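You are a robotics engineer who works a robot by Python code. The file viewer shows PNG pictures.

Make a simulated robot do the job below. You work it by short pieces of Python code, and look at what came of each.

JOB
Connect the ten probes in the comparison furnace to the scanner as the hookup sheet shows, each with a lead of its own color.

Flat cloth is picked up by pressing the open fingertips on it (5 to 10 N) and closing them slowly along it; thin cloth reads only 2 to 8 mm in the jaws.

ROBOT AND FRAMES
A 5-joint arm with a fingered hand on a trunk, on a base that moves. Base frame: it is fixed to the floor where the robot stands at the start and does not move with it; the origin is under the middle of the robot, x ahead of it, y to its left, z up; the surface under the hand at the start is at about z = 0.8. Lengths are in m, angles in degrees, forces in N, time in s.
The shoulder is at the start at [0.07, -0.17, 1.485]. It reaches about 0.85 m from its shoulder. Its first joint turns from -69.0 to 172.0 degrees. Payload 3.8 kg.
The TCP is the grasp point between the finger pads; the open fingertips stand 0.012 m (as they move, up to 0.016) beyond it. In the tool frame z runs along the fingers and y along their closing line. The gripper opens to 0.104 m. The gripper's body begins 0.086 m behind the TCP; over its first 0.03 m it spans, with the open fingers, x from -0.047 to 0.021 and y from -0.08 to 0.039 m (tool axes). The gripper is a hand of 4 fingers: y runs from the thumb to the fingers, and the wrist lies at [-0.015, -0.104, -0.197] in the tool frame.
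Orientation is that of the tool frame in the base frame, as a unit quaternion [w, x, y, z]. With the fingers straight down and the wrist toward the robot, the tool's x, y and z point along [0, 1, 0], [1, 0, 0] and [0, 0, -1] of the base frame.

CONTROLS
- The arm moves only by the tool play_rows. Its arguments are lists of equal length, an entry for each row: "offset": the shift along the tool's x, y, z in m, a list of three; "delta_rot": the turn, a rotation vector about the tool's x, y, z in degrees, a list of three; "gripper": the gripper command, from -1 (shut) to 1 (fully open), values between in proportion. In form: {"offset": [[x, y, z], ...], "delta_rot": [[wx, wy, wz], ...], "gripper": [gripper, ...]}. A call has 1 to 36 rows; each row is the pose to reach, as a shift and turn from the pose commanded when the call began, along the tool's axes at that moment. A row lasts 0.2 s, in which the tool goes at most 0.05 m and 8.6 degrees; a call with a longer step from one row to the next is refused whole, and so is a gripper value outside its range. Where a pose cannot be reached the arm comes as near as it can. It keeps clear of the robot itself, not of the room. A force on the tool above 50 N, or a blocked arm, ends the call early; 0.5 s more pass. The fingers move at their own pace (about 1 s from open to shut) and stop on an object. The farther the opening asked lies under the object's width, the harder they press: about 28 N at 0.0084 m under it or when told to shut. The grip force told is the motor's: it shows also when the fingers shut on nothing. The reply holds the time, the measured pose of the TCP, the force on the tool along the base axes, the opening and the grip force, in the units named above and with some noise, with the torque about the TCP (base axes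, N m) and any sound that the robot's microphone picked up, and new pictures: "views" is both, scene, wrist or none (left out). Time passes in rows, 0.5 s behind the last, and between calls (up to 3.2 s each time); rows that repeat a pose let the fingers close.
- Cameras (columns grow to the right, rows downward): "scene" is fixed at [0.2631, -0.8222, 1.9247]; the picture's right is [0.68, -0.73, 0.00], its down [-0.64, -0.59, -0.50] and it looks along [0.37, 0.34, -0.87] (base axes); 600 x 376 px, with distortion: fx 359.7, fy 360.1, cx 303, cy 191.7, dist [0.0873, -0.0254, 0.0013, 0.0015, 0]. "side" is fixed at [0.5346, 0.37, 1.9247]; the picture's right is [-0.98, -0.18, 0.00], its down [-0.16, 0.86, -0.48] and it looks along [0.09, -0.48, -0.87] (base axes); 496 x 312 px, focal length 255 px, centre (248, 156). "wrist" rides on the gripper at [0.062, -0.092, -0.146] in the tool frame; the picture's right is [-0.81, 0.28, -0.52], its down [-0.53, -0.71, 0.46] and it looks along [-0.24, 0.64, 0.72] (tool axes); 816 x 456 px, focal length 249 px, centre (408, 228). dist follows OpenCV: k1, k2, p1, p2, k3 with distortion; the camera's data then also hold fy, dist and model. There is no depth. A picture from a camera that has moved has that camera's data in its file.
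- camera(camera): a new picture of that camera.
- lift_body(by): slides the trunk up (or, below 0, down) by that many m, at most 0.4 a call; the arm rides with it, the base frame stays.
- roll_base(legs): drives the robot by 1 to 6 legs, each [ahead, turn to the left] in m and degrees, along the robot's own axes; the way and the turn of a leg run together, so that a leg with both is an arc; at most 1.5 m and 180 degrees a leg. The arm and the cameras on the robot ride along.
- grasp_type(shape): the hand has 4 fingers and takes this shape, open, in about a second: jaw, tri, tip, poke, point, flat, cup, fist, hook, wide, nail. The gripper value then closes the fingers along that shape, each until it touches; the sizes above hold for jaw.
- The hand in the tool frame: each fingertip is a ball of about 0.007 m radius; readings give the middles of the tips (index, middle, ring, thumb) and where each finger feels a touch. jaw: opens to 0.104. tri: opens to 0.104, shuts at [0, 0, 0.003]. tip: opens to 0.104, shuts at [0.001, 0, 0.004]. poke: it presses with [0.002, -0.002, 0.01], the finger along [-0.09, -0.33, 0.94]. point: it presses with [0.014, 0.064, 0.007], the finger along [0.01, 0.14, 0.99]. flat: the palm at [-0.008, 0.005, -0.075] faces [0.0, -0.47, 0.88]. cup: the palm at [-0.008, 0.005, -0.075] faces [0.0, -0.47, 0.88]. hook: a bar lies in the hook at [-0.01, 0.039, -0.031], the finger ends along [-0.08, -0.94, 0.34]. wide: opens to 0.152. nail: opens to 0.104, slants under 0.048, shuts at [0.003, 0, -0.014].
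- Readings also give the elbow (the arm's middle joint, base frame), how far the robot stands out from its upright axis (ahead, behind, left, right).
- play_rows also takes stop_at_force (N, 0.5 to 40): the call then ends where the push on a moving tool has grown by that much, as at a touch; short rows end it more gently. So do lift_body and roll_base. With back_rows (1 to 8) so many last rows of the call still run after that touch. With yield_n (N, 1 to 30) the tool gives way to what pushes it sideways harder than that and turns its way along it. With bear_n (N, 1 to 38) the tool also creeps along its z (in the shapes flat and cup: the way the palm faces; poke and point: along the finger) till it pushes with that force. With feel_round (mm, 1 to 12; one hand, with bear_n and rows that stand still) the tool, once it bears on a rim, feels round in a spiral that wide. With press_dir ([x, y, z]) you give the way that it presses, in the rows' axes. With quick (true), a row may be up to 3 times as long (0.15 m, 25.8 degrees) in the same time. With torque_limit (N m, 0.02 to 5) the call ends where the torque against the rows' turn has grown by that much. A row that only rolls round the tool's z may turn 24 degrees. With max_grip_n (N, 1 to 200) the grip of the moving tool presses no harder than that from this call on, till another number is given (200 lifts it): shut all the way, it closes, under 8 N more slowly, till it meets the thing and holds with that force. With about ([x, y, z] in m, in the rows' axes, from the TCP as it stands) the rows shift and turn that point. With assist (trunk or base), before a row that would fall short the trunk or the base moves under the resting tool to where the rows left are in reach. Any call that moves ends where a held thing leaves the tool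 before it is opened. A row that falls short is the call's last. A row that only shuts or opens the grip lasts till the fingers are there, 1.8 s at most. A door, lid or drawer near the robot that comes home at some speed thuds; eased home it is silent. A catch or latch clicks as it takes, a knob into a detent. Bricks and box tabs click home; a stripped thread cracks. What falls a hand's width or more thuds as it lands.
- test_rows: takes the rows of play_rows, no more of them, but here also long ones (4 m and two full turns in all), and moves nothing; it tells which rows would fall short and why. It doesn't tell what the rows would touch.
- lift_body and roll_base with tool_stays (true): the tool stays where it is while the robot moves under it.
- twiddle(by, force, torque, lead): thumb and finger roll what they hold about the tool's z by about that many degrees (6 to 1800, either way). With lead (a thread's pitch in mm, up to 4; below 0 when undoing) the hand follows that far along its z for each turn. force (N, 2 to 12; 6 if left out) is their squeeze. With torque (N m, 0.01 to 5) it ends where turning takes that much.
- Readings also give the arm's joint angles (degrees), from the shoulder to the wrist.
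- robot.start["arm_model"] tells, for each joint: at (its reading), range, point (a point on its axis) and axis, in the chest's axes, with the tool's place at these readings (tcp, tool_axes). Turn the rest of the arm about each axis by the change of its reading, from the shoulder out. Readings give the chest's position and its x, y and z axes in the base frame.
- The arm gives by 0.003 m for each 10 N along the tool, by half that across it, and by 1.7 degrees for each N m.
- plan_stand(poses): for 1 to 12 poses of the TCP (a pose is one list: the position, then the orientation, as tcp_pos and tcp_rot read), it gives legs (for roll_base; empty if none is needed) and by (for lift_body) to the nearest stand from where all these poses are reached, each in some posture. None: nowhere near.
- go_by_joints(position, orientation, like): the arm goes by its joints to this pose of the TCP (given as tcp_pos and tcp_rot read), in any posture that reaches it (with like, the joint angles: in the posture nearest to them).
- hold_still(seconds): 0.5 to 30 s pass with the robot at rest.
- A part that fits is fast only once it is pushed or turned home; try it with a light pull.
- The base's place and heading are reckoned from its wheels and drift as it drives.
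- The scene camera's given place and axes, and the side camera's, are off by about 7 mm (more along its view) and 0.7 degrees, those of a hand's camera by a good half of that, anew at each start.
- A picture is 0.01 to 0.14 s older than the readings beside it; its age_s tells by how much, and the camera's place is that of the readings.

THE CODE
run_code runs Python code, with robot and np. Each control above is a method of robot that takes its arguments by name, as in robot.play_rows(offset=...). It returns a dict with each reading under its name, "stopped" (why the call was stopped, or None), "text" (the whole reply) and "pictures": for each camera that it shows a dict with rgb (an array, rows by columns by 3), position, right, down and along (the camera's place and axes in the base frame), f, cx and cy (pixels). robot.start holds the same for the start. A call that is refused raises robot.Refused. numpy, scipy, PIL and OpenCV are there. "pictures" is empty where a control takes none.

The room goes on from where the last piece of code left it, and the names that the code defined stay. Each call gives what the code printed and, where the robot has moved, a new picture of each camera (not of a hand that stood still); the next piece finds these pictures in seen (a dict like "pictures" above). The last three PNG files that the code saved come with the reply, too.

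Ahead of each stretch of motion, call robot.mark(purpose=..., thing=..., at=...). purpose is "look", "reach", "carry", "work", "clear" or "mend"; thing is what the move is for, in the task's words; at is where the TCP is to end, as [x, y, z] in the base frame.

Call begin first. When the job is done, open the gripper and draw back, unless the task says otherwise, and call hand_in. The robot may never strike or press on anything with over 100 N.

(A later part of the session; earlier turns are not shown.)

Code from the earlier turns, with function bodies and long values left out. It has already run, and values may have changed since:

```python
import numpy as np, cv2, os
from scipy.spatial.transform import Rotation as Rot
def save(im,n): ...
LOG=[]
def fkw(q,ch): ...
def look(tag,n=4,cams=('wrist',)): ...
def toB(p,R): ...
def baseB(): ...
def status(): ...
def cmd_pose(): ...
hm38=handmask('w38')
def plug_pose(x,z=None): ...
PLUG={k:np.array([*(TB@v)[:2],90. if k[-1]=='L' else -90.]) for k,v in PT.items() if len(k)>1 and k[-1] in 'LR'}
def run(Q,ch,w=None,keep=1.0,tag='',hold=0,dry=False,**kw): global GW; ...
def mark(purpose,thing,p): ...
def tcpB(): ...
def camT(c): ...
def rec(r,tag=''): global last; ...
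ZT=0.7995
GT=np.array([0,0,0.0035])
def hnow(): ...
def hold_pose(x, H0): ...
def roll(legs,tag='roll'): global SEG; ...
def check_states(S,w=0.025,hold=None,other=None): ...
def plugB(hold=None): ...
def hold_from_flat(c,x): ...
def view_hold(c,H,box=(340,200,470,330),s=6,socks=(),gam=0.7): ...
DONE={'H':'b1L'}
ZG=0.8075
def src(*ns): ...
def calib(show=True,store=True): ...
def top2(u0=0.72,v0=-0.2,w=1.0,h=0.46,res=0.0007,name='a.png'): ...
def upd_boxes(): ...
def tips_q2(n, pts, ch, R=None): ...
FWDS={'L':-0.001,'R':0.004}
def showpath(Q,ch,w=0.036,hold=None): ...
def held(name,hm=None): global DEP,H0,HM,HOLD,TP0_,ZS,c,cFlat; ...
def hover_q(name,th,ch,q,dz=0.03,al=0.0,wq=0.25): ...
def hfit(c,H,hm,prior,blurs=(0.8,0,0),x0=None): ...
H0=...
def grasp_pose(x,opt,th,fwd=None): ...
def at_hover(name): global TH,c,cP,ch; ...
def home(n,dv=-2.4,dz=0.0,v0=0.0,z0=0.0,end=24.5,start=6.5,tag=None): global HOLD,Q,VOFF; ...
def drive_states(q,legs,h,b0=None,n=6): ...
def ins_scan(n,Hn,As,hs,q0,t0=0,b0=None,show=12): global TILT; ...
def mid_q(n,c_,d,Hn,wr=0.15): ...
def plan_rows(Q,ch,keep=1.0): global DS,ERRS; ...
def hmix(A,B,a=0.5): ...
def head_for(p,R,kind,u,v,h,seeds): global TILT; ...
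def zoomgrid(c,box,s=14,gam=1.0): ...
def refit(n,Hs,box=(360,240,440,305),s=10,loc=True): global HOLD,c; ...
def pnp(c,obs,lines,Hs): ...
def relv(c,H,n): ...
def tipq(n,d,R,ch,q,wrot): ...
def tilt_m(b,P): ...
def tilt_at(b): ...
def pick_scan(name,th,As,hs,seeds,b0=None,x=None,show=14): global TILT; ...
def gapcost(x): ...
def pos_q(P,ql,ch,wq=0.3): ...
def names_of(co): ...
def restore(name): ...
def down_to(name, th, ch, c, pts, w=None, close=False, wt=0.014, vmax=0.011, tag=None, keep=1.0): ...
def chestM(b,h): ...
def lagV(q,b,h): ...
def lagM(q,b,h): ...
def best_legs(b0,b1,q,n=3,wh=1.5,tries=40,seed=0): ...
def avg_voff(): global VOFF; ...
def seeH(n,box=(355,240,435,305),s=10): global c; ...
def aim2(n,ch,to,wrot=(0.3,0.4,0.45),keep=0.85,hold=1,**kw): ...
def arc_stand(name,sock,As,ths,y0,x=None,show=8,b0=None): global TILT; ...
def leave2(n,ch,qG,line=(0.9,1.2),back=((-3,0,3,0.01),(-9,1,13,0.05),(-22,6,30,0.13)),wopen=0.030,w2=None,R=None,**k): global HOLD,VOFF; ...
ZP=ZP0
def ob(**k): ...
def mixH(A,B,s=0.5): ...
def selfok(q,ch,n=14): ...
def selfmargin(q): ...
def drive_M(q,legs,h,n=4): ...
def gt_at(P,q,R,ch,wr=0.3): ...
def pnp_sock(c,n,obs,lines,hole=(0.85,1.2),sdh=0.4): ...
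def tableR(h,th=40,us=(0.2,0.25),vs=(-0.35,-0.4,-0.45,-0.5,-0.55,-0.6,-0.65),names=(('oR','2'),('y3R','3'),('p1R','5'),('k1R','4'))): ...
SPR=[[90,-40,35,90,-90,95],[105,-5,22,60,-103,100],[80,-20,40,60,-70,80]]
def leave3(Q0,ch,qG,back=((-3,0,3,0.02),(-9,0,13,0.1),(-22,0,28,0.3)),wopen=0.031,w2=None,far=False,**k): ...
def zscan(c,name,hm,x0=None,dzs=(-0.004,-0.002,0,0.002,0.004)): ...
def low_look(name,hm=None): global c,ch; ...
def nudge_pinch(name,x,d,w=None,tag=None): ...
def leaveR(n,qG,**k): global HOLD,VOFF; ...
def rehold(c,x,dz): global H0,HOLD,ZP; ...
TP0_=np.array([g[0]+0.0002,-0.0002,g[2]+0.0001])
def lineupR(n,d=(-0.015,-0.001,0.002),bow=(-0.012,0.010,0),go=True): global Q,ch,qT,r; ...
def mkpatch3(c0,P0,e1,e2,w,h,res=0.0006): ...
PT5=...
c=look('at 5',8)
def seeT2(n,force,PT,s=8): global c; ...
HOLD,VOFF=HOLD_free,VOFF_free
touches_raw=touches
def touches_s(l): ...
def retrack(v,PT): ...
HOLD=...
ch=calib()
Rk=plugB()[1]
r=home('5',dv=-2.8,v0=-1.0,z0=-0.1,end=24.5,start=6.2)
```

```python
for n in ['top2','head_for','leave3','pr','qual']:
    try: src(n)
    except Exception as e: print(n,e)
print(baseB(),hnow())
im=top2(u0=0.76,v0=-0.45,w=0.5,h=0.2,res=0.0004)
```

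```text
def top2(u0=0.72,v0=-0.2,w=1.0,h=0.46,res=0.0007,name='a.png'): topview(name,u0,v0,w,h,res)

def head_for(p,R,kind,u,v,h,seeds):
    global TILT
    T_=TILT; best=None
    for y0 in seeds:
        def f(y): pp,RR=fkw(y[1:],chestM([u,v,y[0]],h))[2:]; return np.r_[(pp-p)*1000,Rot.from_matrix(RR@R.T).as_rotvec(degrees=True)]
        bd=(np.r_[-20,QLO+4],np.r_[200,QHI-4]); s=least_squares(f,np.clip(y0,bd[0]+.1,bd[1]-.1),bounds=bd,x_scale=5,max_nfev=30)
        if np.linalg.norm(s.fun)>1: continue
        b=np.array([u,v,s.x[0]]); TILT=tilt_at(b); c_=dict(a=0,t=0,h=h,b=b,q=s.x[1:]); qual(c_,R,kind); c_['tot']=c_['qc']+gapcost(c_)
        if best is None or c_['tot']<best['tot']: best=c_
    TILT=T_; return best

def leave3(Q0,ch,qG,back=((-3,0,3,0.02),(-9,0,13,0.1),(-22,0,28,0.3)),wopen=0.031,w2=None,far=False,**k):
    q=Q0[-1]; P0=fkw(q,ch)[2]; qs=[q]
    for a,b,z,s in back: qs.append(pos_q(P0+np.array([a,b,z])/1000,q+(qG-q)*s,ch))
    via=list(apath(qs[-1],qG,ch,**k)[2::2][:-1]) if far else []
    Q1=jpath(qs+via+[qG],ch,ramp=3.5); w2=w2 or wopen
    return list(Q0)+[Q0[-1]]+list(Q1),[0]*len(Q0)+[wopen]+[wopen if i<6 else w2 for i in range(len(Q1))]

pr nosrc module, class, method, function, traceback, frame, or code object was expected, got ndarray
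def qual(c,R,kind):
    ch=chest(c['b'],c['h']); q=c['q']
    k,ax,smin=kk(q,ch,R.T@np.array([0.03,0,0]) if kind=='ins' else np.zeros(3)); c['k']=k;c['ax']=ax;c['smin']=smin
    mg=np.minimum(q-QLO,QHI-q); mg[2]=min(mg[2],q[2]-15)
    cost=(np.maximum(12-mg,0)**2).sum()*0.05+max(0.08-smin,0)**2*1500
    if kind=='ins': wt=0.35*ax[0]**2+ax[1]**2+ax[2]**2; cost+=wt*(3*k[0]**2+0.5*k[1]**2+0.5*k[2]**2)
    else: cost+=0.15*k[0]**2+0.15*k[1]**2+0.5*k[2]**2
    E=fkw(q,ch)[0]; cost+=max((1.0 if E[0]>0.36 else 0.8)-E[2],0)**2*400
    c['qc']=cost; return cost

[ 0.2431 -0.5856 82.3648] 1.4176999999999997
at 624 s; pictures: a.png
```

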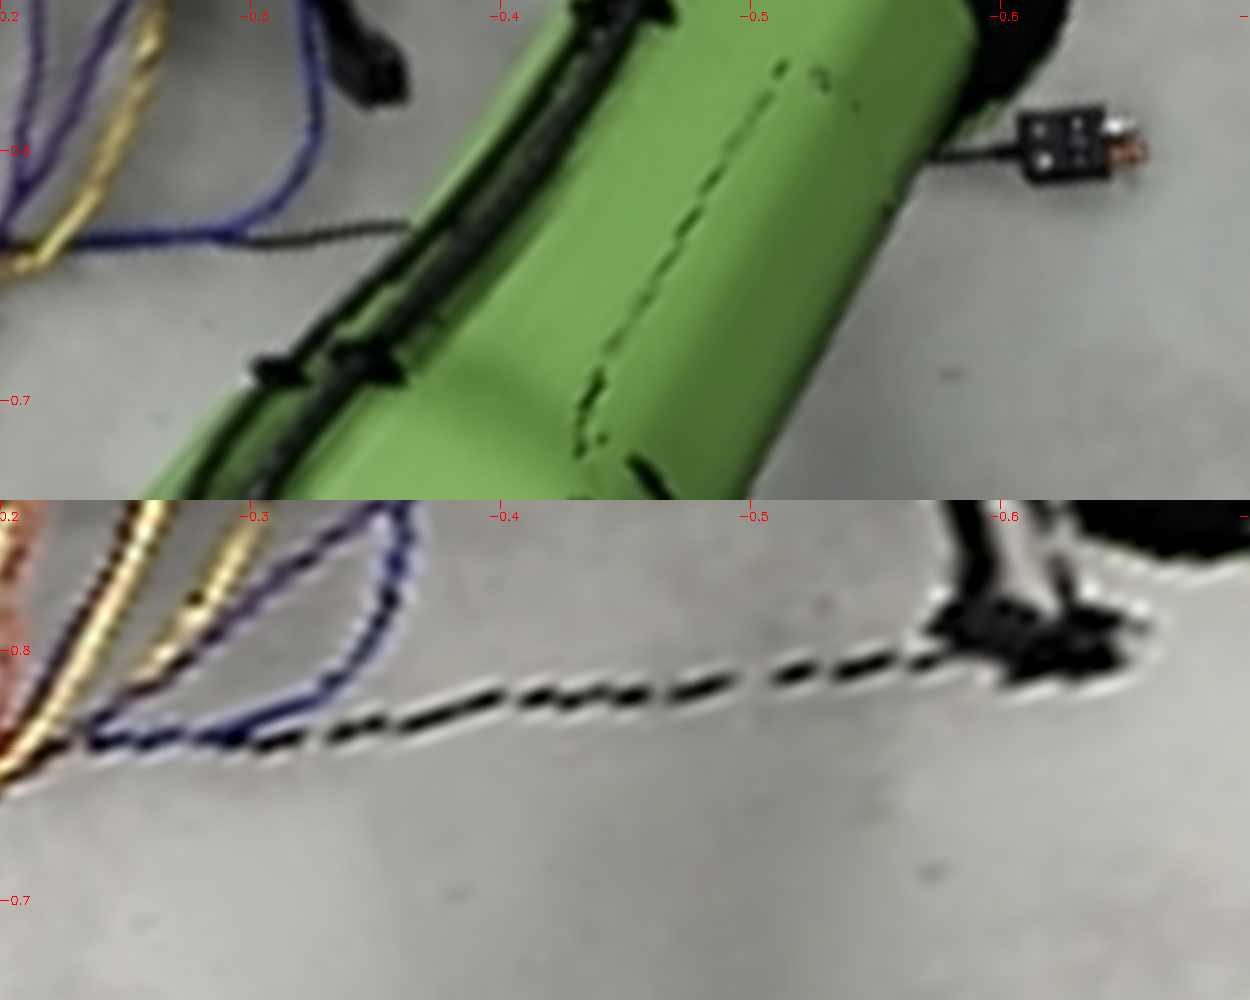

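```python
def pr(d): print('a',round(d['a'],3),'t',round(d['t'],1),'h',round(d['h'],3),'b',np.round(d['b'],3),'q',np.round(d['q']),'k',np.round(d['k'],1),'smin',round(d['smin'],3),'qc',round(d['qc'],1),'tot',round(d['tot'],1))
b=baseB(); H0p=H0
for h in (1.418,1.39,1.445):
  for th in (34,37,40,43):
    cP=head_for(*grasp_pose(PLUG['k1R'],'R',th),'pick',b[0],b[1],h,SPR)
    print('h',h,'th',th,end=' pick ')
    if cP: pr(cP)
    else: print(None)
    # nominal hold
    p,R=grasp_pose(PLUG['k1R'],'R',th); pp,Rp=plug_pose(PLUG['k1R']); Hh=(R.T@(pp-p),R.T@Rp); Hn=hold_pose(np.r_[0,0,0,Hh[1]@np.radians([-0.5,-1.5,-2])],Hh)
    print('      ins ',end=''); o=ins_scan('4',Hn,[0],[h],[-25,55,75,-15,22])
```

```text
h 1.418 th 34 pick a 0 t 0 h 1.418 b [ 0.243 -0.586 85.212] q [-43.  42.  81. -70.  91.] k [0.6 0.  0.9] smin 0.141 qc 0.4 tot 0.4
      ins 0.358 a 0 t 9.3 h 1.418 b [ 0.243 -0.586 91.664] q [-34.  63.  73. -12.  38.] k [ 0.7  1.3 -0.7] smin 0.142 qc 1.4 tot 1.7
h 1.418 th 37 pick a 0 t 0 h 1.418 b [ 0.243 -0.586 86.428] q [-42.  41.  79. -73.  89.] k [0.6 0.  0.9] smin 0.141 qc 0.5 tot 0.5
      ins 0.358 a 0 t 7.5 h 1.418 b [ 0.243 -0.586 89.831] q [-30.  60.  75. -15.  31.] k [ 0.7  1.1 -0.4] smin 0.133 qc 1.2 tot 1.5
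h 1.418 th 40 pick a 0 t 0 h 1.418 b [ 0.243 -0.586 87.803] q [-41.  40.  78. -74.  87.] k [ 0.5 -0.   1. ] smin 0.141 qc 0.5 tot 0.5
      ins 0.358 a 0 t 5.2 h 1.418 b [ 0.243 -0.586 87.516] q [-25.  57.  75. -18.  23.] k [ 0.6  0.9 -0.2] smin 0.126 qc 1.1 tot 1.3
h 1.418 th 43 pick a 0 t 0 h 1.418 b [ 0.243 -0.586 89.301] q [-40.  39.  76. -76.  86.] k [ 0.5 -0.   1. ] smin 0.14 qc 0.5 tot 0.5
      ins 0.358 a 0 t 2.2 h 1.418 b [ 0.243 -0.586 84.523] q [-19.  52.  76. -20.  13.] k [0.6 0.7 0. ] smin 0.123 qc 1.1 tot 1.2
h 1.39 th 34 pick a 0 t 0 h 1.39 b [ 0.243 -0.586 79.248] q [-41.  45.  89. -77.  86.] k [ 0.6 -0.1  1. ] smin 0.152 qc 0.5 tot 0.5
      ins 0.358 a 0 t 7.3 h 1.39 b [ 0.243 -0.586 89.705] q [-37.  69.  79. -15.  44.] k [-0.7 -1.6  1. ] smin 0.144 qc 1.5 tot 2.6
h 1.39 th 37 pick a 0 t 0 h 1.39 b [ 0.243 -0.586 80.831] q [-41.  44.  88. -79.  85.] k [ 0.6 -0.1  1. ] smin 0.153 qc 0.5 tot 0.5
      ins 0.358 a 0 t 6.1 h 1.39 b [ 0.243 -0.586 88.455] q [-33.  66.  80. -18.  37.] k [ 0.6  1.4 -0.6] smin 0.133 qc 1.2 tot 2.2
h 1.39 th 40 pick a 0 t 0 h 1.39 b [ 0.243 -0.586 82.483] q [-40.  44.  86. -81.  84.] k [ 0.6 -0.2  1. ] smin 0.153 qc 0.6 tot 0.6
      ins 0.358 a 0 t 4.4 h 1.39 b [ 0.243 -0.586 86.78 ] q [-29.  62.  81. -21.  29.] k [ 0.6  1.2 -0.3] smin 0.125 qc 1.0 tot 2.0
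h 1.39 th 43 pick a 0 t 0 h 1.39 b [ 0.243 -0.586 84.195] q [-40.  43.  84. -82.  83.] k [ 0.5 -0.2  1. ] smin 0.153 qc 0.6 tot 0.6
      ins 0.358 a 0 t 2.1 h 1.39 b [ 0.243 -0.586 84.491] q [-23.  57.  82. -24.  19.] k [ 0.6  0.9 -0. ] smin 0.121 qc 0.9 tot 1.8
h 1.445 th 34 pick a 0 t 0 h 1.445 b [ 0.243 -0.586 91.523] q [-43.  38.  72. -64.  95.] k [0.5 0.1 0.8] smin 0.127 qc 0.4 tot 0.4
      ins 0.358 a 0 t 11.0 h 1.445 b [ 0.243 -0.586 93.386] q [-30.  58.  67.  -8.  34.] k [ 0.8  1.1 -0.6] smin 0.137 qc 1.4 tot 2.7
h 1.445 th 37 pick a 0 t 0 h 1.445 b [ 0.243 -0.586 92.26 ] q [-42.  38.  70. -66.  92.] k [0.5 0.1 0.9] smin 0.126 qc 0.4 tot 0.4
      ins 0.358 a 0 t 8.6 h 1.445 b [ 0.243 -0.586 90.972] q [-26.  55.  68. -11.  26.] k [ 0.7  1.  -0.3] smin 0.129 qc 1.3 tot 2.4
h 1.445 th 40 pick a 0 t 0 h 1.445 b [ 0.243 -0.586 93.289] q [-40.  37.  68. -68.  90.] k [0.5 0.1 0.9] smin 0.125 qc 0.4 tot 0.4
      ins 0.358 a 0 t 5.7 h 1.445 b [ 0.243 -0.586 88.041] q [-21.  52.  69. -14.  17.] k [ 0.7  0.8 -0.1] smin 0.123 qc 1.2 tot 2.2
h 1.445 th 43 pick a 0 t 0 h 1.445 b [ 0.243 -0.586 94.533] q [-39.  36.  66. -70.  89.] k [0.5 0.1 0.9] smin 0.123 qc 0.5 tot 0.5
      ins 0.358 a 0 t 2.0 h 1.445 b [ 0.243 -0.586 84.398] q [-14.  47.  69. -16.   7.] k [0.7 0.6 0. ] smin 0.119 qc 1.2 tot 2.1
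at 624 s; pictures: none, as the robot has not moved
```

```python
NAME='k1R'; TH=40; b=baseB(); h=hnow()
cP=head_for(*grasp_pose(PLUG[NAME],'R',TH),'pick',b[0],b[1],h,SPR); chP=chestM(cP['b'],h); LEGS=[(0,cP['b'][2]-b[2]-0.1)]
qH=hover_q(NAME,TH,chP,cP['q'],dz=0.025,al=0.002); print(qH.round(),LEGS)
Q,W=leaveR('5',qH,w2=0.034,bow=(-0.022,0.008),wxy=0.6); showpath(Q,ch,0.031); print(W)
for q in Q[::2]: print(fkw(q,ch)[2].round(3),'wrist',fkw(q,ch)[1].round(3),check_states([(q,ch)],0.031))
run(Q,ch,w=W,keep=0.3,dry=True); print(ERRS)
print(drive_M(qH,LEGS,h)); print(check_states(drive_states(qH,LEGS,h),0.034))
```

```text
[-44.  42.  83. -80.  88.] [(0, np.float64(5.2793757336927545))]
[[0.9, -0.31, 0.91], [0.9, -0.31, 0.91], [0.88, -0.31, 0.94], [0.86, -0.36, 0.93], [0.85, -0.4, 0.93], [0.83, -0.45, 0.92], [0.82, -0.5, 0.91], [0.81, -0.54, 0.89], [0.8, -0.59, 0.87], [0.8, -0.64, 0.85], [0.79, -0.68, 0.84]]
[[-26.0, 57.0, 78.0, -16.0, 21.0], [-34.0, 65.0, 89.0, -24.0, 26.0], [-42.0, 64.0, 102.0, -54.0, 41.0], [-44.0, 57.0, 103.0, -73.0, 56.0], [-44.0, 49.0, 96.0, -82.0, 72.0], [-44.0, 43.0, 85.0, -81.0, 87.0]]
23 rows gear -0.003 scanner bench 0.023 arm 0.21 max gap 0.003
[0, 0, 0.031, 0.031, 0.031, 0.031, 0.031, 0.031, 0.031, 0.034, 0.034, 0.034, 0.034, 0.034, 0.034, 0.034, 0.034, 0.034, 0.034, 0.034, 0.034, 0.034, 0.034]
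[ 0.907 -0.312  0.909] wrist [ 0.798 -0.421  1.071] gear -0.007 scanner bench 0.099 arm 0.20
[ 0.903 -0.31   0.909] wrist [ 0.794 -0.42   1.072] gear -0.003 scanner bench 0.099 arm 0.21
[ 0.892 -0.31   0.925] wrist [ 0.786 -0.418  1.09 ] gear 0.006 plug 5 bench 0.114 arm 0.22
[ 0.868 -0.332  0.935] wrist [ 0.756 -0.418  1.108] gear 0.011 plug 5 bench 0.122 arm 0.25
[ 0.853 -0.378  0.931] wrist [ 0.724 -0.426  1.108] gear 0.028 plug 5 bench 0.116 arm 0.26
[ 0.84  -0.426  0.923] wrist [ 0.702 -0.438  1.099] gear 0.055 scanner bench 0.108 arm 0.28
[ 0.829 -0.474  0.912] wrist [ 0.688 -0.453  1.085] gear 0.090 scanner bench 0.097 arm 0.28
[ 0.815 -0.52   0.899] wrist [ 0.678 -0.469  1.069] gear 0.102 sheet bench 0.085 arm 0.28
[ 0.807 -0.569  0.883] wrist [ 0.677 -0.488  1.047] gear 0.101 sheet bench 0.069 arm 0.26
[ 0.798 -0.62   0.861] wrist [ 0.68  -0.515  1.019] gear 0.098 sheet bench 0.049 arm 0.24
[ 0.793 -0.663  0.844] wrist [ 0.683 -0.543  0.997] gear 0.096 sheet bench 0.033 arm 0.22
[ 0.791 -0.682  0.833] wrist [ 0.685 -0.558  0.986] gear 0.094 sheet bench 0.023 arm 0.21
dry ok 23 (np.float64(0.028515191707159944), np.float64(6.605528876992799))
[2, 2, 2, 2, 2, 1, 1, 1, 1, 2, 2, 2, 2, 2, 2, 2, 2, 2, 2, 2, 2, 2, 2]
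[([0.796, -0.683, 0.835], 2, np.float64(0.36)), ([0.799, -0.666, 0.835], 2, np.float64(0.36)), ([0.801, -0.649, 0.835], 2, np.float64(0.36)), ([0.803, -0.632, 0.835], 2, np.float64(0.36))]
gear 0.081 sheet bench 0.025 arm 0.22
at 624 s; pictures: scene, wrist, side
```

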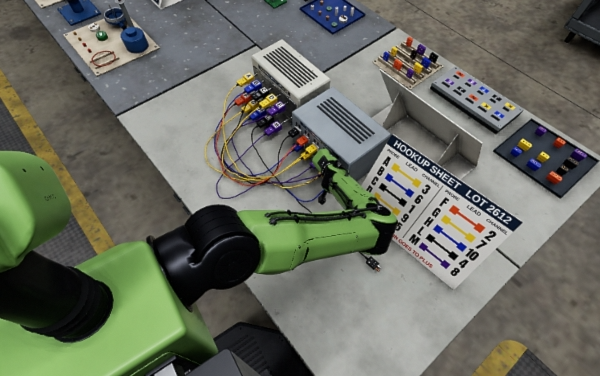

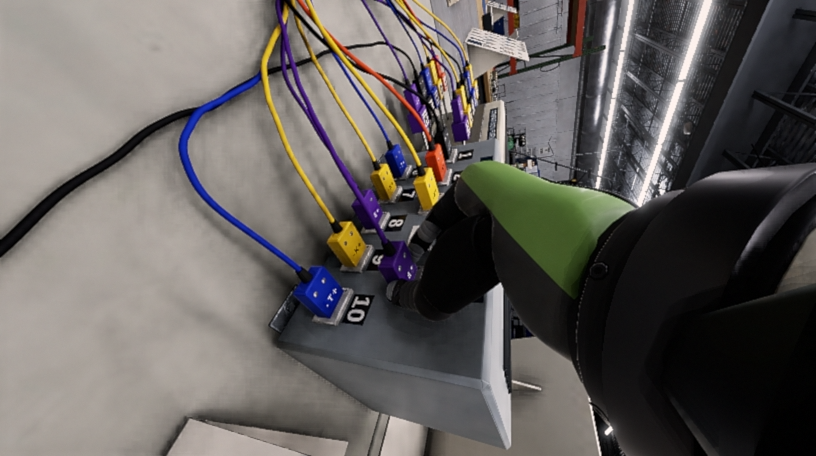

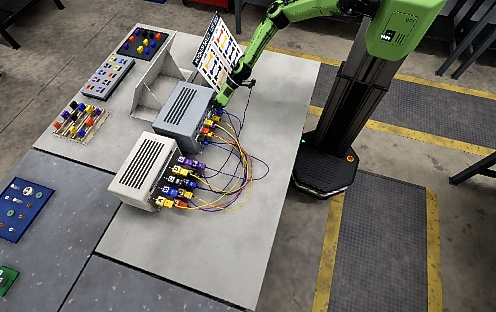

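```python
mark('clear','purple lead plug in scanner channel 5',fkw(Q[7],ch)[2])
mark('reach','black lead plug for scanner channel 4',fkw(qH,chP)[2])
r=run(Q,ch,w=W,keep=0.3,tag='leave 5')
if r is not None and not r['stopped']:
    roll(LEGS)
    at_hover(NAME)
```

```text
[leave 5] 23 rows; miss mm [-0.1 -1.9 -0.5] deg [ 0.11 -0.03 -0.03]
tcpB [ 0.7914 -0.6844  0.8327] q [-44.1  42.4  83.9 -80.4  88.4] F [ 1.231   0.5784 -1.1   ] w 0.0317 ff 0.0 base [ 0.243 -0.586 82.365] tilt [ 0.02 -0.01] stop None
tcpB [ 0.7981 -0.6307  0.8332] q [-44.   42.5  84.  -80.6  88.3] F [ 0.3251 -0.1559 -0.8   ] w 0.0317 ff 0.2 base [ 0.24  -0.589 87.965] tilt [ 0.03 -0.05] stop None
too few sockets []
k1R [  0.8012  -0.6241 -84.016 ] sd [0.05 0.07 0.17] rms 0.041 seen 0.95 moved [-1.8  2.9  3. ]
calib dp [-0.2  0.5  1.9] dr [-0.1 -0.1 -0. ] err 1.8 bias [ 0.3 -0.  -0.6  0.6 -0.4]
GT from plug [-2.9 -9.  23.1]
theta 37 [-43.  42.  80. -71.  90.] [-0.2  0.1 -0.6]
theta 40 [-41.  41.  78. -74.  87.] [-0.4  0.2 -1.4]
theta 43 [-39.  40.  76. -76.  84.] [-0.6  0.5 -2.4]
at 630 s; pictures: scene, wrist, side, a.png
```

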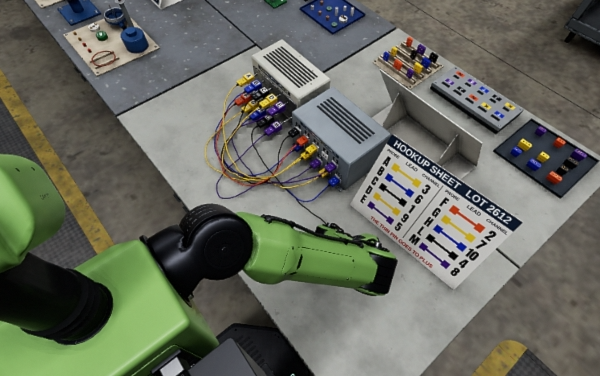

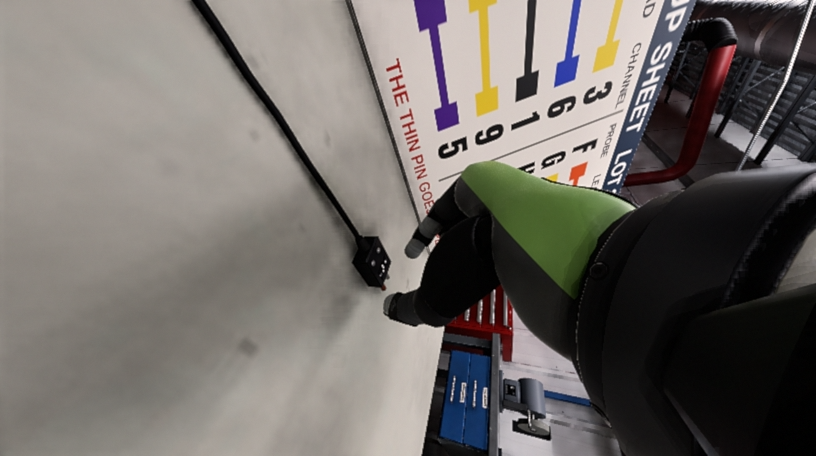

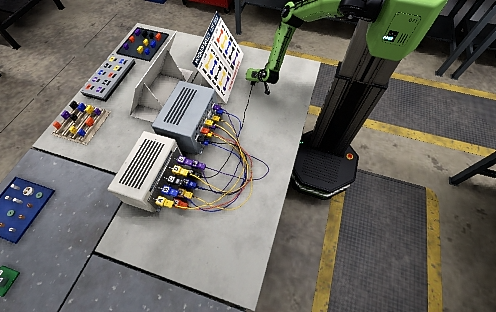

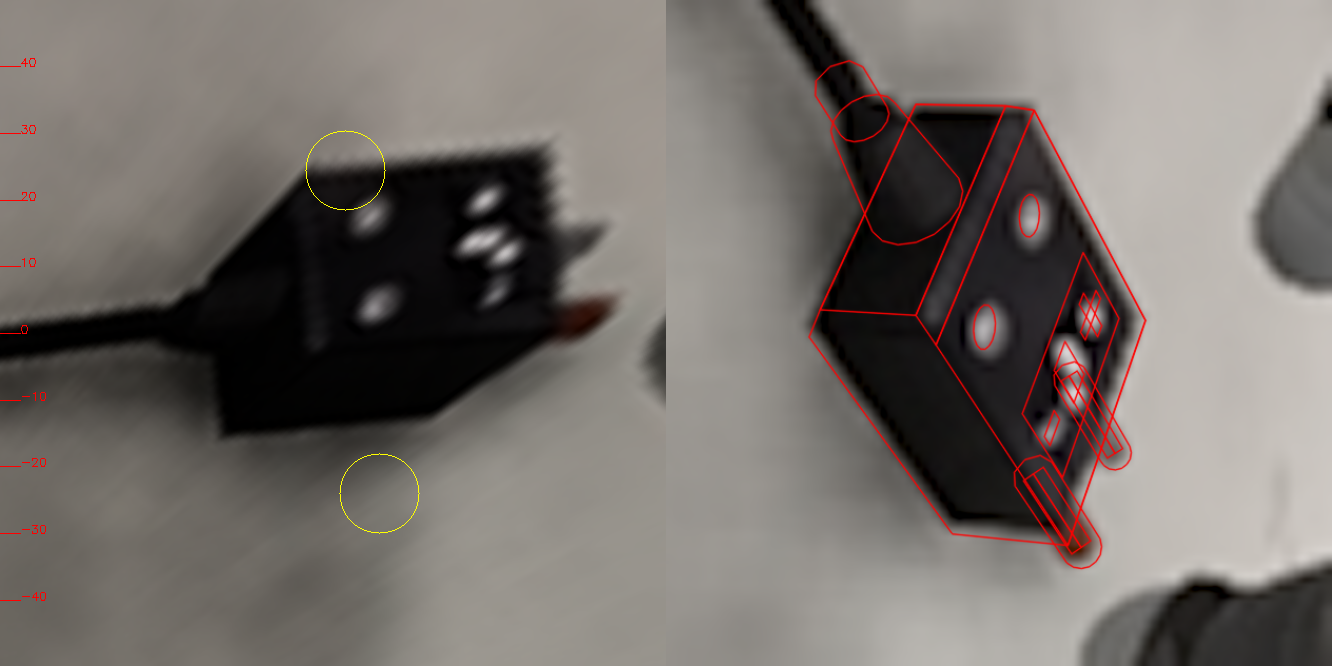

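```python
TH=39.5
down_to(NAME,TH,ch,c,[(0.001,0,0.015),(-0.001,0,0.003)],w=0.034)
x=low_look(NAME,hm38)
```

```text
end [-42.  41.  80. -73.  87.] [0. 0. 0.] [-0.4  0.5 -0.5]
[pinch k1R] 5 rows; miss mm [-1.   0.4  0.9] deg [-0.13  0.05  0.09]
tcpB [ 0.8003 -0.6245  0.8142] q [-42.9  41.6  80.6 -73.9  87.7] F [-0.354  -0.3531 -0.6   ] w 0.0317 ff 0.1 base [ 0.24  -0.588 87.865] tilt [ 0.02 -0.  ] stop None
too few sockets []
k1R [  0.8025  -0.6248 -83.7843] sd [0.06 0.08 0.19] rms 0.04 seen 0.84 moved [ 1.3 -0.7  0.2]
calib dp [ 0.5 -0.1  1.1] dr [ 0.1 -0.1 -0.1] err 1.1 bias [ 0.4 -0.2 -0.8  0.7 -0.6]
GT in plug [-15.9  -2.2   5.9] want (-13.5, 0, np.float64(2.0))
at 632 s; pictures: scene, wrist, side, a.png
```

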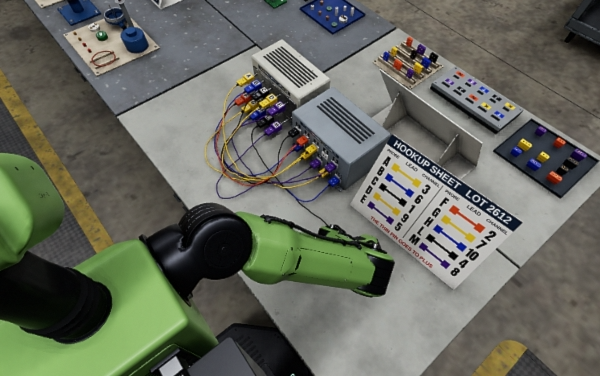

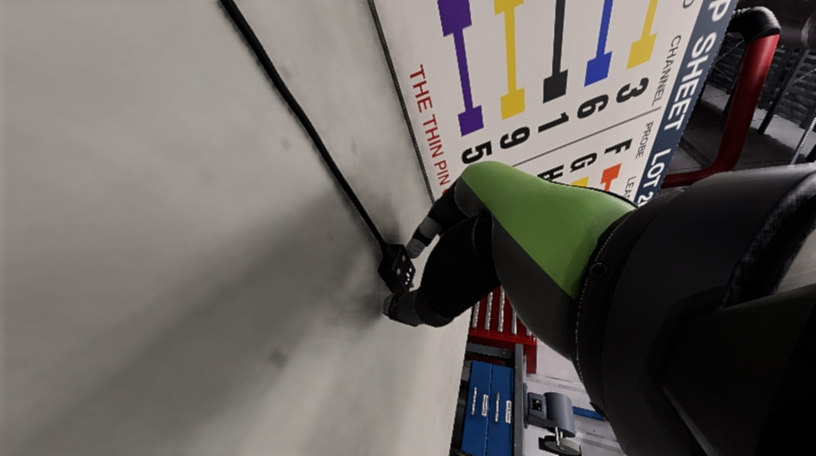

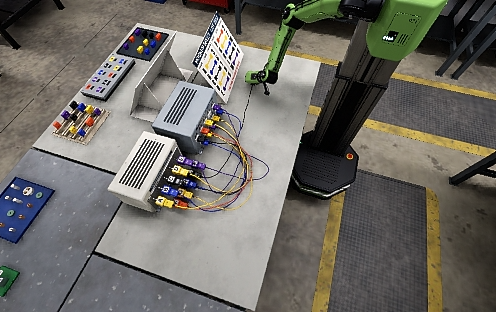

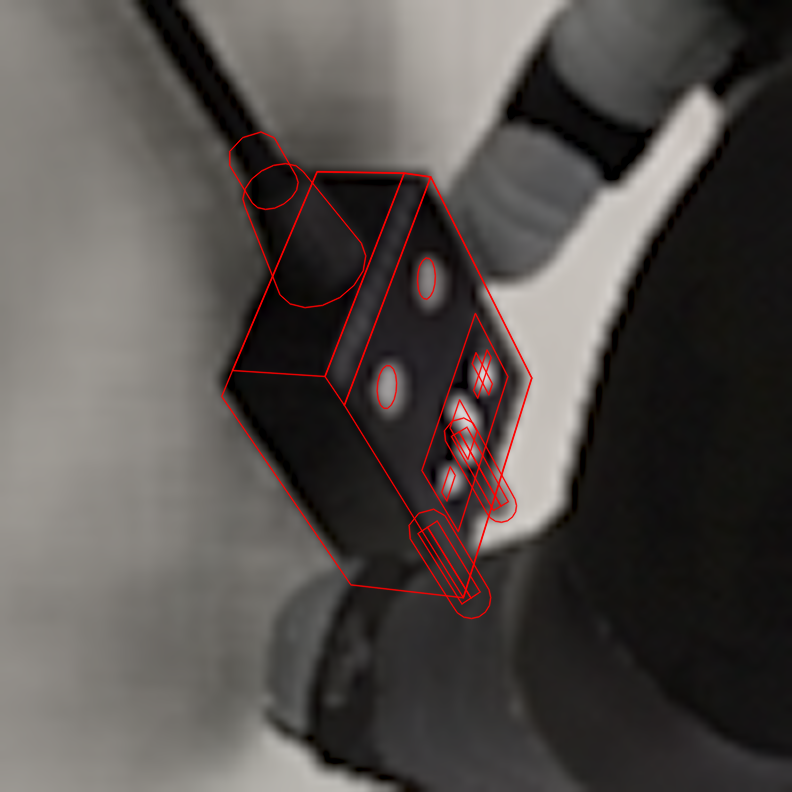

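```python
print('cmd z',toB(*cmd_pose())[0].round(4))
r=nudge_pinch(NAME,x,(1.0,1.6,-3.0))
PLUG[NAME]=x; print(r['fingertips'])
touches=touches_raw
c=look('held '+NAME,8); held(NAME); print(TP0_)
```

```text
cmd z [ 0.8011 -0.6245  0.8151]
[pinch k1R] 3 rows; miss mm [ 2.3 -0.1  0.8] deg [ 0.04 -0.08 -0.06]
tcpB [ 0.8044 -0.6254  0.812 ] q [-42.3  41.4  79.2 -73.   87.3] F [-1.0883  0.5528  1.6   ] w 0.0189 ff 28.8 base [ 0.24  -0.588 87.865] tilt [ 0.01 -0.  ] stop None
['touch: [[0.0011, 0.0125, 0.0028], -, -, [-0.0053, -0.0119, 0.0025]]']
[[0.0021, 0.0166, 0.0022], [-0.0093, -0.0029, -0.0575], [-0.0244, -0.0055, -0.0652], [-0.0059, -0.0159, 0.0012]]
too few sockets []
k1R [  0.8066  -0.6169 -69.0098] sd [0.14 0.18 0.3 ] rms 0.045 seen 0.9 moved [ 4.1  7.9 14.8]
pinch in plug axes [-8.3 -5.7  3.8] skew 15.6 touches in plug [[-6.2, 6.7, 3.5], [-8.1, -18.1, 8.0]]
[-0.0072 -0.0057  0.0058]
at 634 s; pictures: scene, wrist, side, a.png
```

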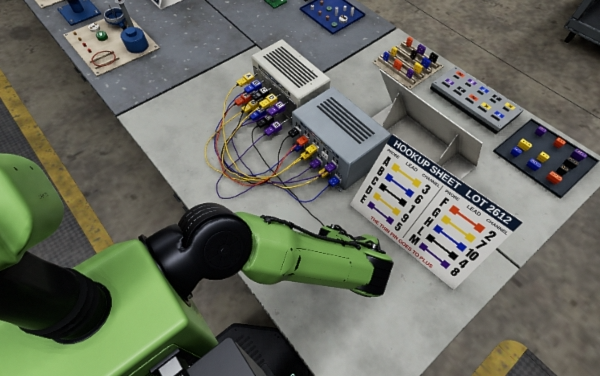

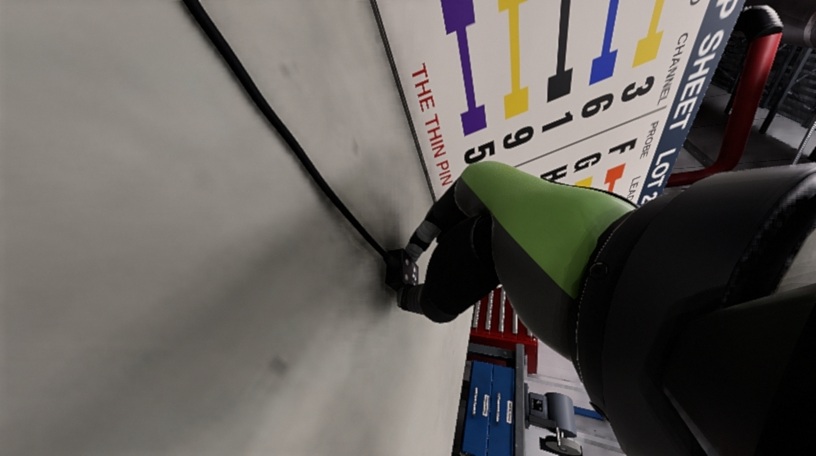

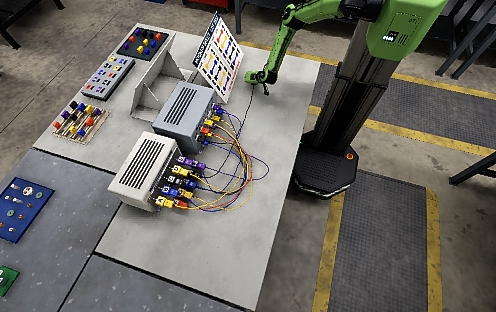

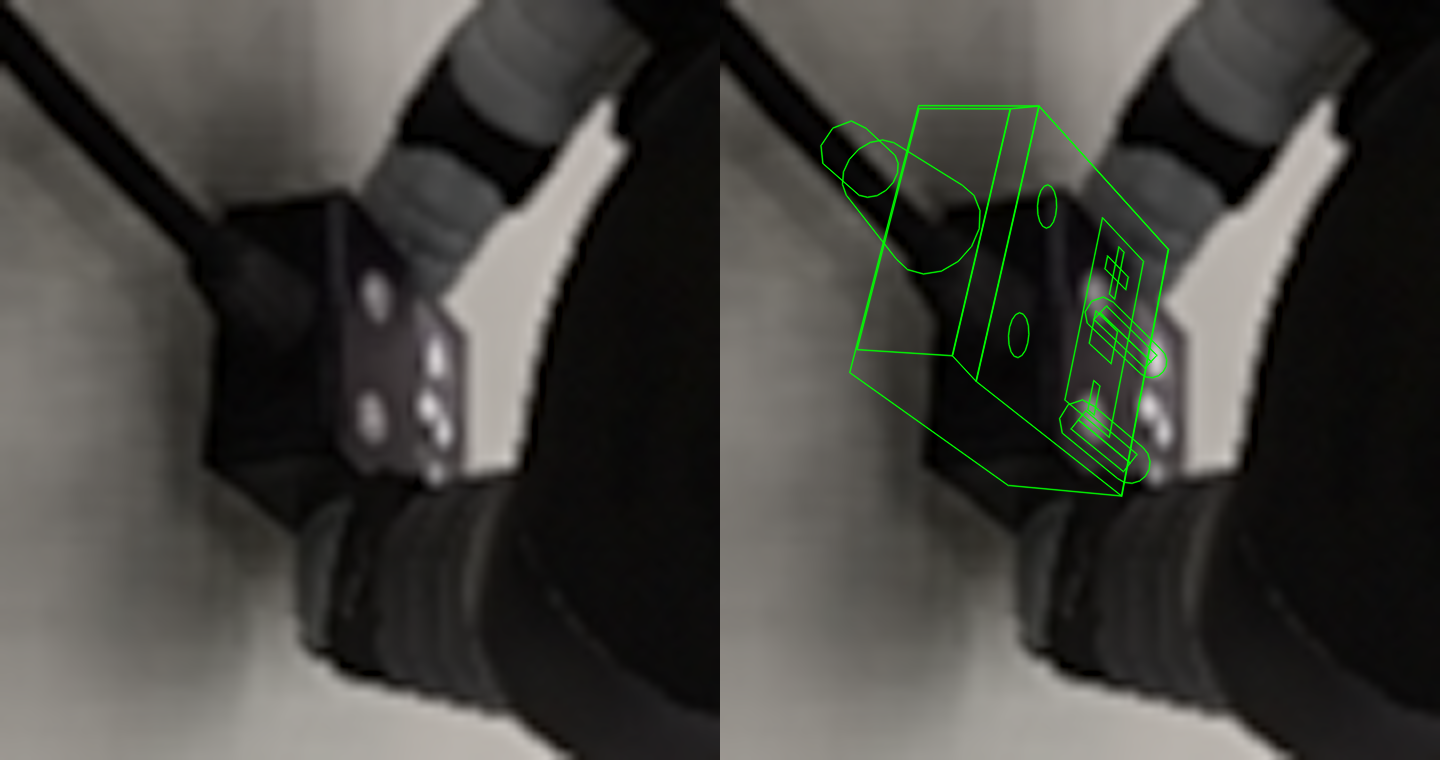

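```python
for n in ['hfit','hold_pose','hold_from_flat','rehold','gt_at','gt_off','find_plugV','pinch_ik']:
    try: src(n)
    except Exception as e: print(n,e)
print(ZG,ZP,ZT,FWDS)
for l in LOG:
    if l['tag'].startswith('pinch') and l['finger_force']>10 and l['tag'].endswith('R'):
        print(l['tag'],l['clock'],'z',l['tcp_pos'][2],'F',l['wrist_force'],'ft',(np.array(l['fingertips'])[[0,3]]*1000).round(1).tolist())
```

```text
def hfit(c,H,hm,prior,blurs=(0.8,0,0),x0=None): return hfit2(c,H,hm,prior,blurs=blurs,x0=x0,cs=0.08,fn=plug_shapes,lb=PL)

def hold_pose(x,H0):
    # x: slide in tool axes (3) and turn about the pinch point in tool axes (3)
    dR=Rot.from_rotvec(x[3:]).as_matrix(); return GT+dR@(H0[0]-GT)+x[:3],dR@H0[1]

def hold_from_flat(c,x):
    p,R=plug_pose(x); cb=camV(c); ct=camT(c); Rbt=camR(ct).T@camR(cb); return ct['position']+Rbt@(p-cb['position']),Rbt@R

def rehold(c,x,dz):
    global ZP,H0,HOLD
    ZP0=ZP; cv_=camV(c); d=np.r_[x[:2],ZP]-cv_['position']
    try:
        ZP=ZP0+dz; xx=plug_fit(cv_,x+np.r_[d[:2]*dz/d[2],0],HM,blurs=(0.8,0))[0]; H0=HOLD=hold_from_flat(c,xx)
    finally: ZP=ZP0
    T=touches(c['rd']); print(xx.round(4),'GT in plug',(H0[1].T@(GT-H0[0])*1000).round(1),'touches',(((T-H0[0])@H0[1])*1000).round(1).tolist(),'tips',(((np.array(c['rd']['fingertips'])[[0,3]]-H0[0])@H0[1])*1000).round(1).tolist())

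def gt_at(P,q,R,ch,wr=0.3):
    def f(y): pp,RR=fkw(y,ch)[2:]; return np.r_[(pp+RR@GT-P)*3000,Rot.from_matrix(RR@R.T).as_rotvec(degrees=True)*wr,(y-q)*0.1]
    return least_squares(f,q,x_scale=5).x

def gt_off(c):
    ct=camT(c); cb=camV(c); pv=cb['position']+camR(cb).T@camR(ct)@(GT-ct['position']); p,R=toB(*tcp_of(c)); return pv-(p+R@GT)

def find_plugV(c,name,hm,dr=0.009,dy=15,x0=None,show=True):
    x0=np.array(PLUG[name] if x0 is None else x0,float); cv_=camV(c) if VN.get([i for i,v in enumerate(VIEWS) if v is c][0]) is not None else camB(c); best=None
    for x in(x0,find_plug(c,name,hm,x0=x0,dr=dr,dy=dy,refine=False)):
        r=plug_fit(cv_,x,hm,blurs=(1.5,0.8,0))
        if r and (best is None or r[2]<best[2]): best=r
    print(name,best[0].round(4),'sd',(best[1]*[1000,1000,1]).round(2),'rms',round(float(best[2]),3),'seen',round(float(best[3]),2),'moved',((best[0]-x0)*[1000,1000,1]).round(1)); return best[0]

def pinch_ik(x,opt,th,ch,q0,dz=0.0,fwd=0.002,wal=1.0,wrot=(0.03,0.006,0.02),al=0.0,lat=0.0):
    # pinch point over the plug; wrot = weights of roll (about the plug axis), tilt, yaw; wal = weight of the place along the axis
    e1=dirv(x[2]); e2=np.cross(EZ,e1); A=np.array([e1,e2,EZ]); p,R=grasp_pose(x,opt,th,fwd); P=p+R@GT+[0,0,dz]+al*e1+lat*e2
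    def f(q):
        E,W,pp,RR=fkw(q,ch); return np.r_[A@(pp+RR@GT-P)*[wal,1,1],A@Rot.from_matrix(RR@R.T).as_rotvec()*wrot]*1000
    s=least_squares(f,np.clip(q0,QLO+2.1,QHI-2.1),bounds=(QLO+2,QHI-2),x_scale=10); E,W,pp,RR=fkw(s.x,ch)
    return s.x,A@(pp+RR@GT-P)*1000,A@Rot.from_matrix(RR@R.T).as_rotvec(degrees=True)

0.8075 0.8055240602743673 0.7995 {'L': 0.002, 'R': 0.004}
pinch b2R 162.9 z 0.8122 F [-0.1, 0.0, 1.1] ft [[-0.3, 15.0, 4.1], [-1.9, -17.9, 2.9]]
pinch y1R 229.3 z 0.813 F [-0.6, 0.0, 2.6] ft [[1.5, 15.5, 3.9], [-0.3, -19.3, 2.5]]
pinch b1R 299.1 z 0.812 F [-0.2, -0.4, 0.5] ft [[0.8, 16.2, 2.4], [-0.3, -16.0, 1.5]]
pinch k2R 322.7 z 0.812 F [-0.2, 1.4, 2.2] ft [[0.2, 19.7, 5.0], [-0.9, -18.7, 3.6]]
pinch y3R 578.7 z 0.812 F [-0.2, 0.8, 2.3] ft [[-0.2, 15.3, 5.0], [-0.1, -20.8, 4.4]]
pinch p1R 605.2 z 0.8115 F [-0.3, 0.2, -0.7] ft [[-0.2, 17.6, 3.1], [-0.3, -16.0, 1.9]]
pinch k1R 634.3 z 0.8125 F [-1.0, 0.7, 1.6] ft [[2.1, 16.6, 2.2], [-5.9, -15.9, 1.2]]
at 634 s; pictures: none, as the robot has not moved
```

```python
H0=hold_from_flat(c,x); ct=camT(c); M=touches(c['rd']).mean(0)
best=None
for rl in(-25,-15,-5):
  for yw in(0,8,16):
    x0=np.r_[H0[1]@[0,0,0.002],H0[1]@np.radians([rl,0,yw])]
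    pri=lambda y,H:np.r_[((M-H[0])@H[1])[1]/0.0002,y[:3]/0.02,y[3:]/1.0]
    f_=hfit(c,H0,HM,pri,x0=x0,blurs=(1.5,0.8,0))
    if best is None or f_[3]<best[3]: best=f_
H=best[0]; print('rms',best[3],'turn',np.degrees(H0[1].T@best[1][3:]).round(1))
T=touches(c['rd']); print('touches in plug',(((T-H[0])@H[1])*1000).round(1).tolist(),'tips',(((np.array(c['rd']['fingertips'])[[0,3]]-H[0])@H[1])*1000).round(1).tolist())
p,R=tcpB(); pc=p+R@(H[0]+H[1]@[-0.0175,0,0]); Rw=R@H[1]; print('centre',pc.round(4),'rpy',Rot.from_matrix(Rw).as_euler('xyz',degrees=True).round(1))
cor=np.array([[a,b_,c_] for a in(0,-0.035) for b_ in(-0.0127,0.0127) for c_ in(-0.006,0.006)]); print('corner heights',((p+(H[0]+cor@H[1].T)@R.T)[:,2]*1000-ZT*1000).round(1))
print('tip heights',((p+np.array(c['rd']['fingertips'])[[0,3]]@R.T)[:,2]*1000-ZT*1000).round(1))
print('open tips (before) heights', ((toB(*LOG[-2]['TCP'])[0]+np.array(LOG[-2]['fingertips'])[[0,3]]@toB(*LOG[-2]['TCP'])[1].T)[:,2]*1000-ZT*1000).round(1))
save(view_hold(c,H,box=(360,225,450,320),s=8),'a.png')
```

```text
rms 0.035708673 turn [-11.1   1.5  13.9]
touches in plug [[-13.3, 12.6, 2.4], [-14.9, -12.5, 2.1]] tips [[-13.4, 16.9, 3.0], [-16.3, -16.5, 2.7]]
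centre [ 0.8033 -0.6255  0.8092] rpy [-10.9   2.8 -70.2]
corner heights [ 5.4 17.2  0.6 12.4  7.1 18.9  2.3 14.1]
tip heights [ 9.3 15.4]
open tips (before) heights [11.8 12. ]
at 634 s; pictures: a.png
```

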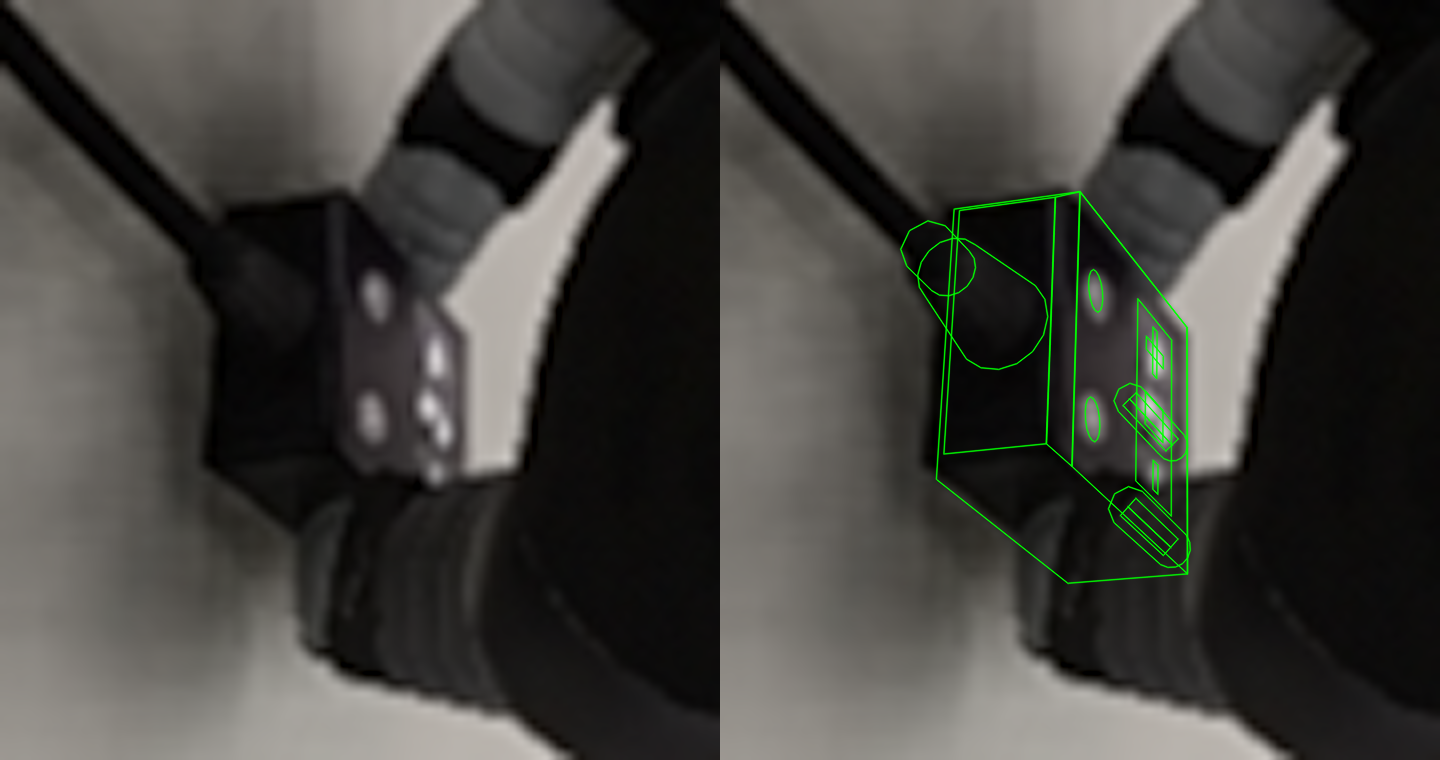

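```python
mark('mend','black lead plug for scanner channel 4',tcpB()[0])
r=rec(robot.play_rows(offset=[[0,0,0]]*3,delta_rot=[[0,0,0]]*3,gripper=[-1]*3,max_grip_n=3),'ease k1R'); status(); print(r['fingertips'],touches(r))
c=look('eased k1R',8)
def fit6(c,starts=((0,0),(-8,10))):
    global H0
    H0=hold_from_flat(c,x); T=touches(c['rd']); M=touches_s(c['rd']).mean(0); best=None
    for rl,yw in starts:
        x0=np.r_[H0[1]@[0,0,0.001],H0[1]@np.radians([rl,0,yw])]
        pri=lambda y,H:np.r_[(((M-H[0])@H[1])[1]-0.0003)/0.0002,y[:3]/0.02,y[3:]/1.0]
        f_=hfit(c,H0,HM,pri,x0=x0,blurs=(1.5,0.8,0))
        if best is None or f_[3]<best[3]: best=f_
    H=best[0]; print('rms',round(best[3],3),'turn',np.degrees(H0[1].T@best[1][3:]).round(1))
    print('touches in plug',None if T is None else (((T-H[0])@H[1])*1000).round(1).tolist(),'tips',(((np.array(c['rd']['fingertips'])[[0,3]]-H[0])@H[1])*1000).round(1).tolist())
    p,R=tcpB(); pc=p+R@(H[0]+H[1]@[-0.0175,0,0]); Rw=R@H[1]; print('centre',pc.round(4),'rpy',Rot.from_matrix(Rw).as_euler('xyz',degrees=True).round(1))
    print('corner heights',((p+(H[0]+cor@H[1].T)@R.T)[:,2]*1000-ZT*1000).round(1))
    save(view_hold(c,H,box=(360,225,450,320),s=8),'a.png'); return H
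H=fit6(c)
```

```text
tcpB [ 0.8047 -0.6253  0.8122] q [-42.3  41.4  79.3 -73.   87.3] F [-0.9753  0.4678  0.7   ] w 0.0199 ff 4.4 base [ 0.24  -0.588 87.865] tilt [ 0.01 -0.01] stop None
[[0.001, 0.0168, 0.0038], [-0.0088, -0.0016, -0.0578], [-0.0244, -0.0055, -0.0652], [-0.005, -0.0194, 0.0033]] [[ 0.0002  0.0125  0.0034]
 [-0.0042 -0.0122  0.0038]]
rms 0.033 turn [-7.2  2.1  8.3]
touches in plug [[-13.4, 13.7, 2.9], [-13.7, -11.4, 2.4]] tips [[-13.0, 18.1, 2.6], [-14.6, -18.6, 2.5]]
centre [ 0.8028 -0.6255  0.8083] rpy [ -7.1   2.6 -75.6]
corner heights [ 3.6 15.5  0.5 12.4  5.2 17.1  2.1 14. ]
at 635 s; pictures: scene, wrist, side, a.png
```

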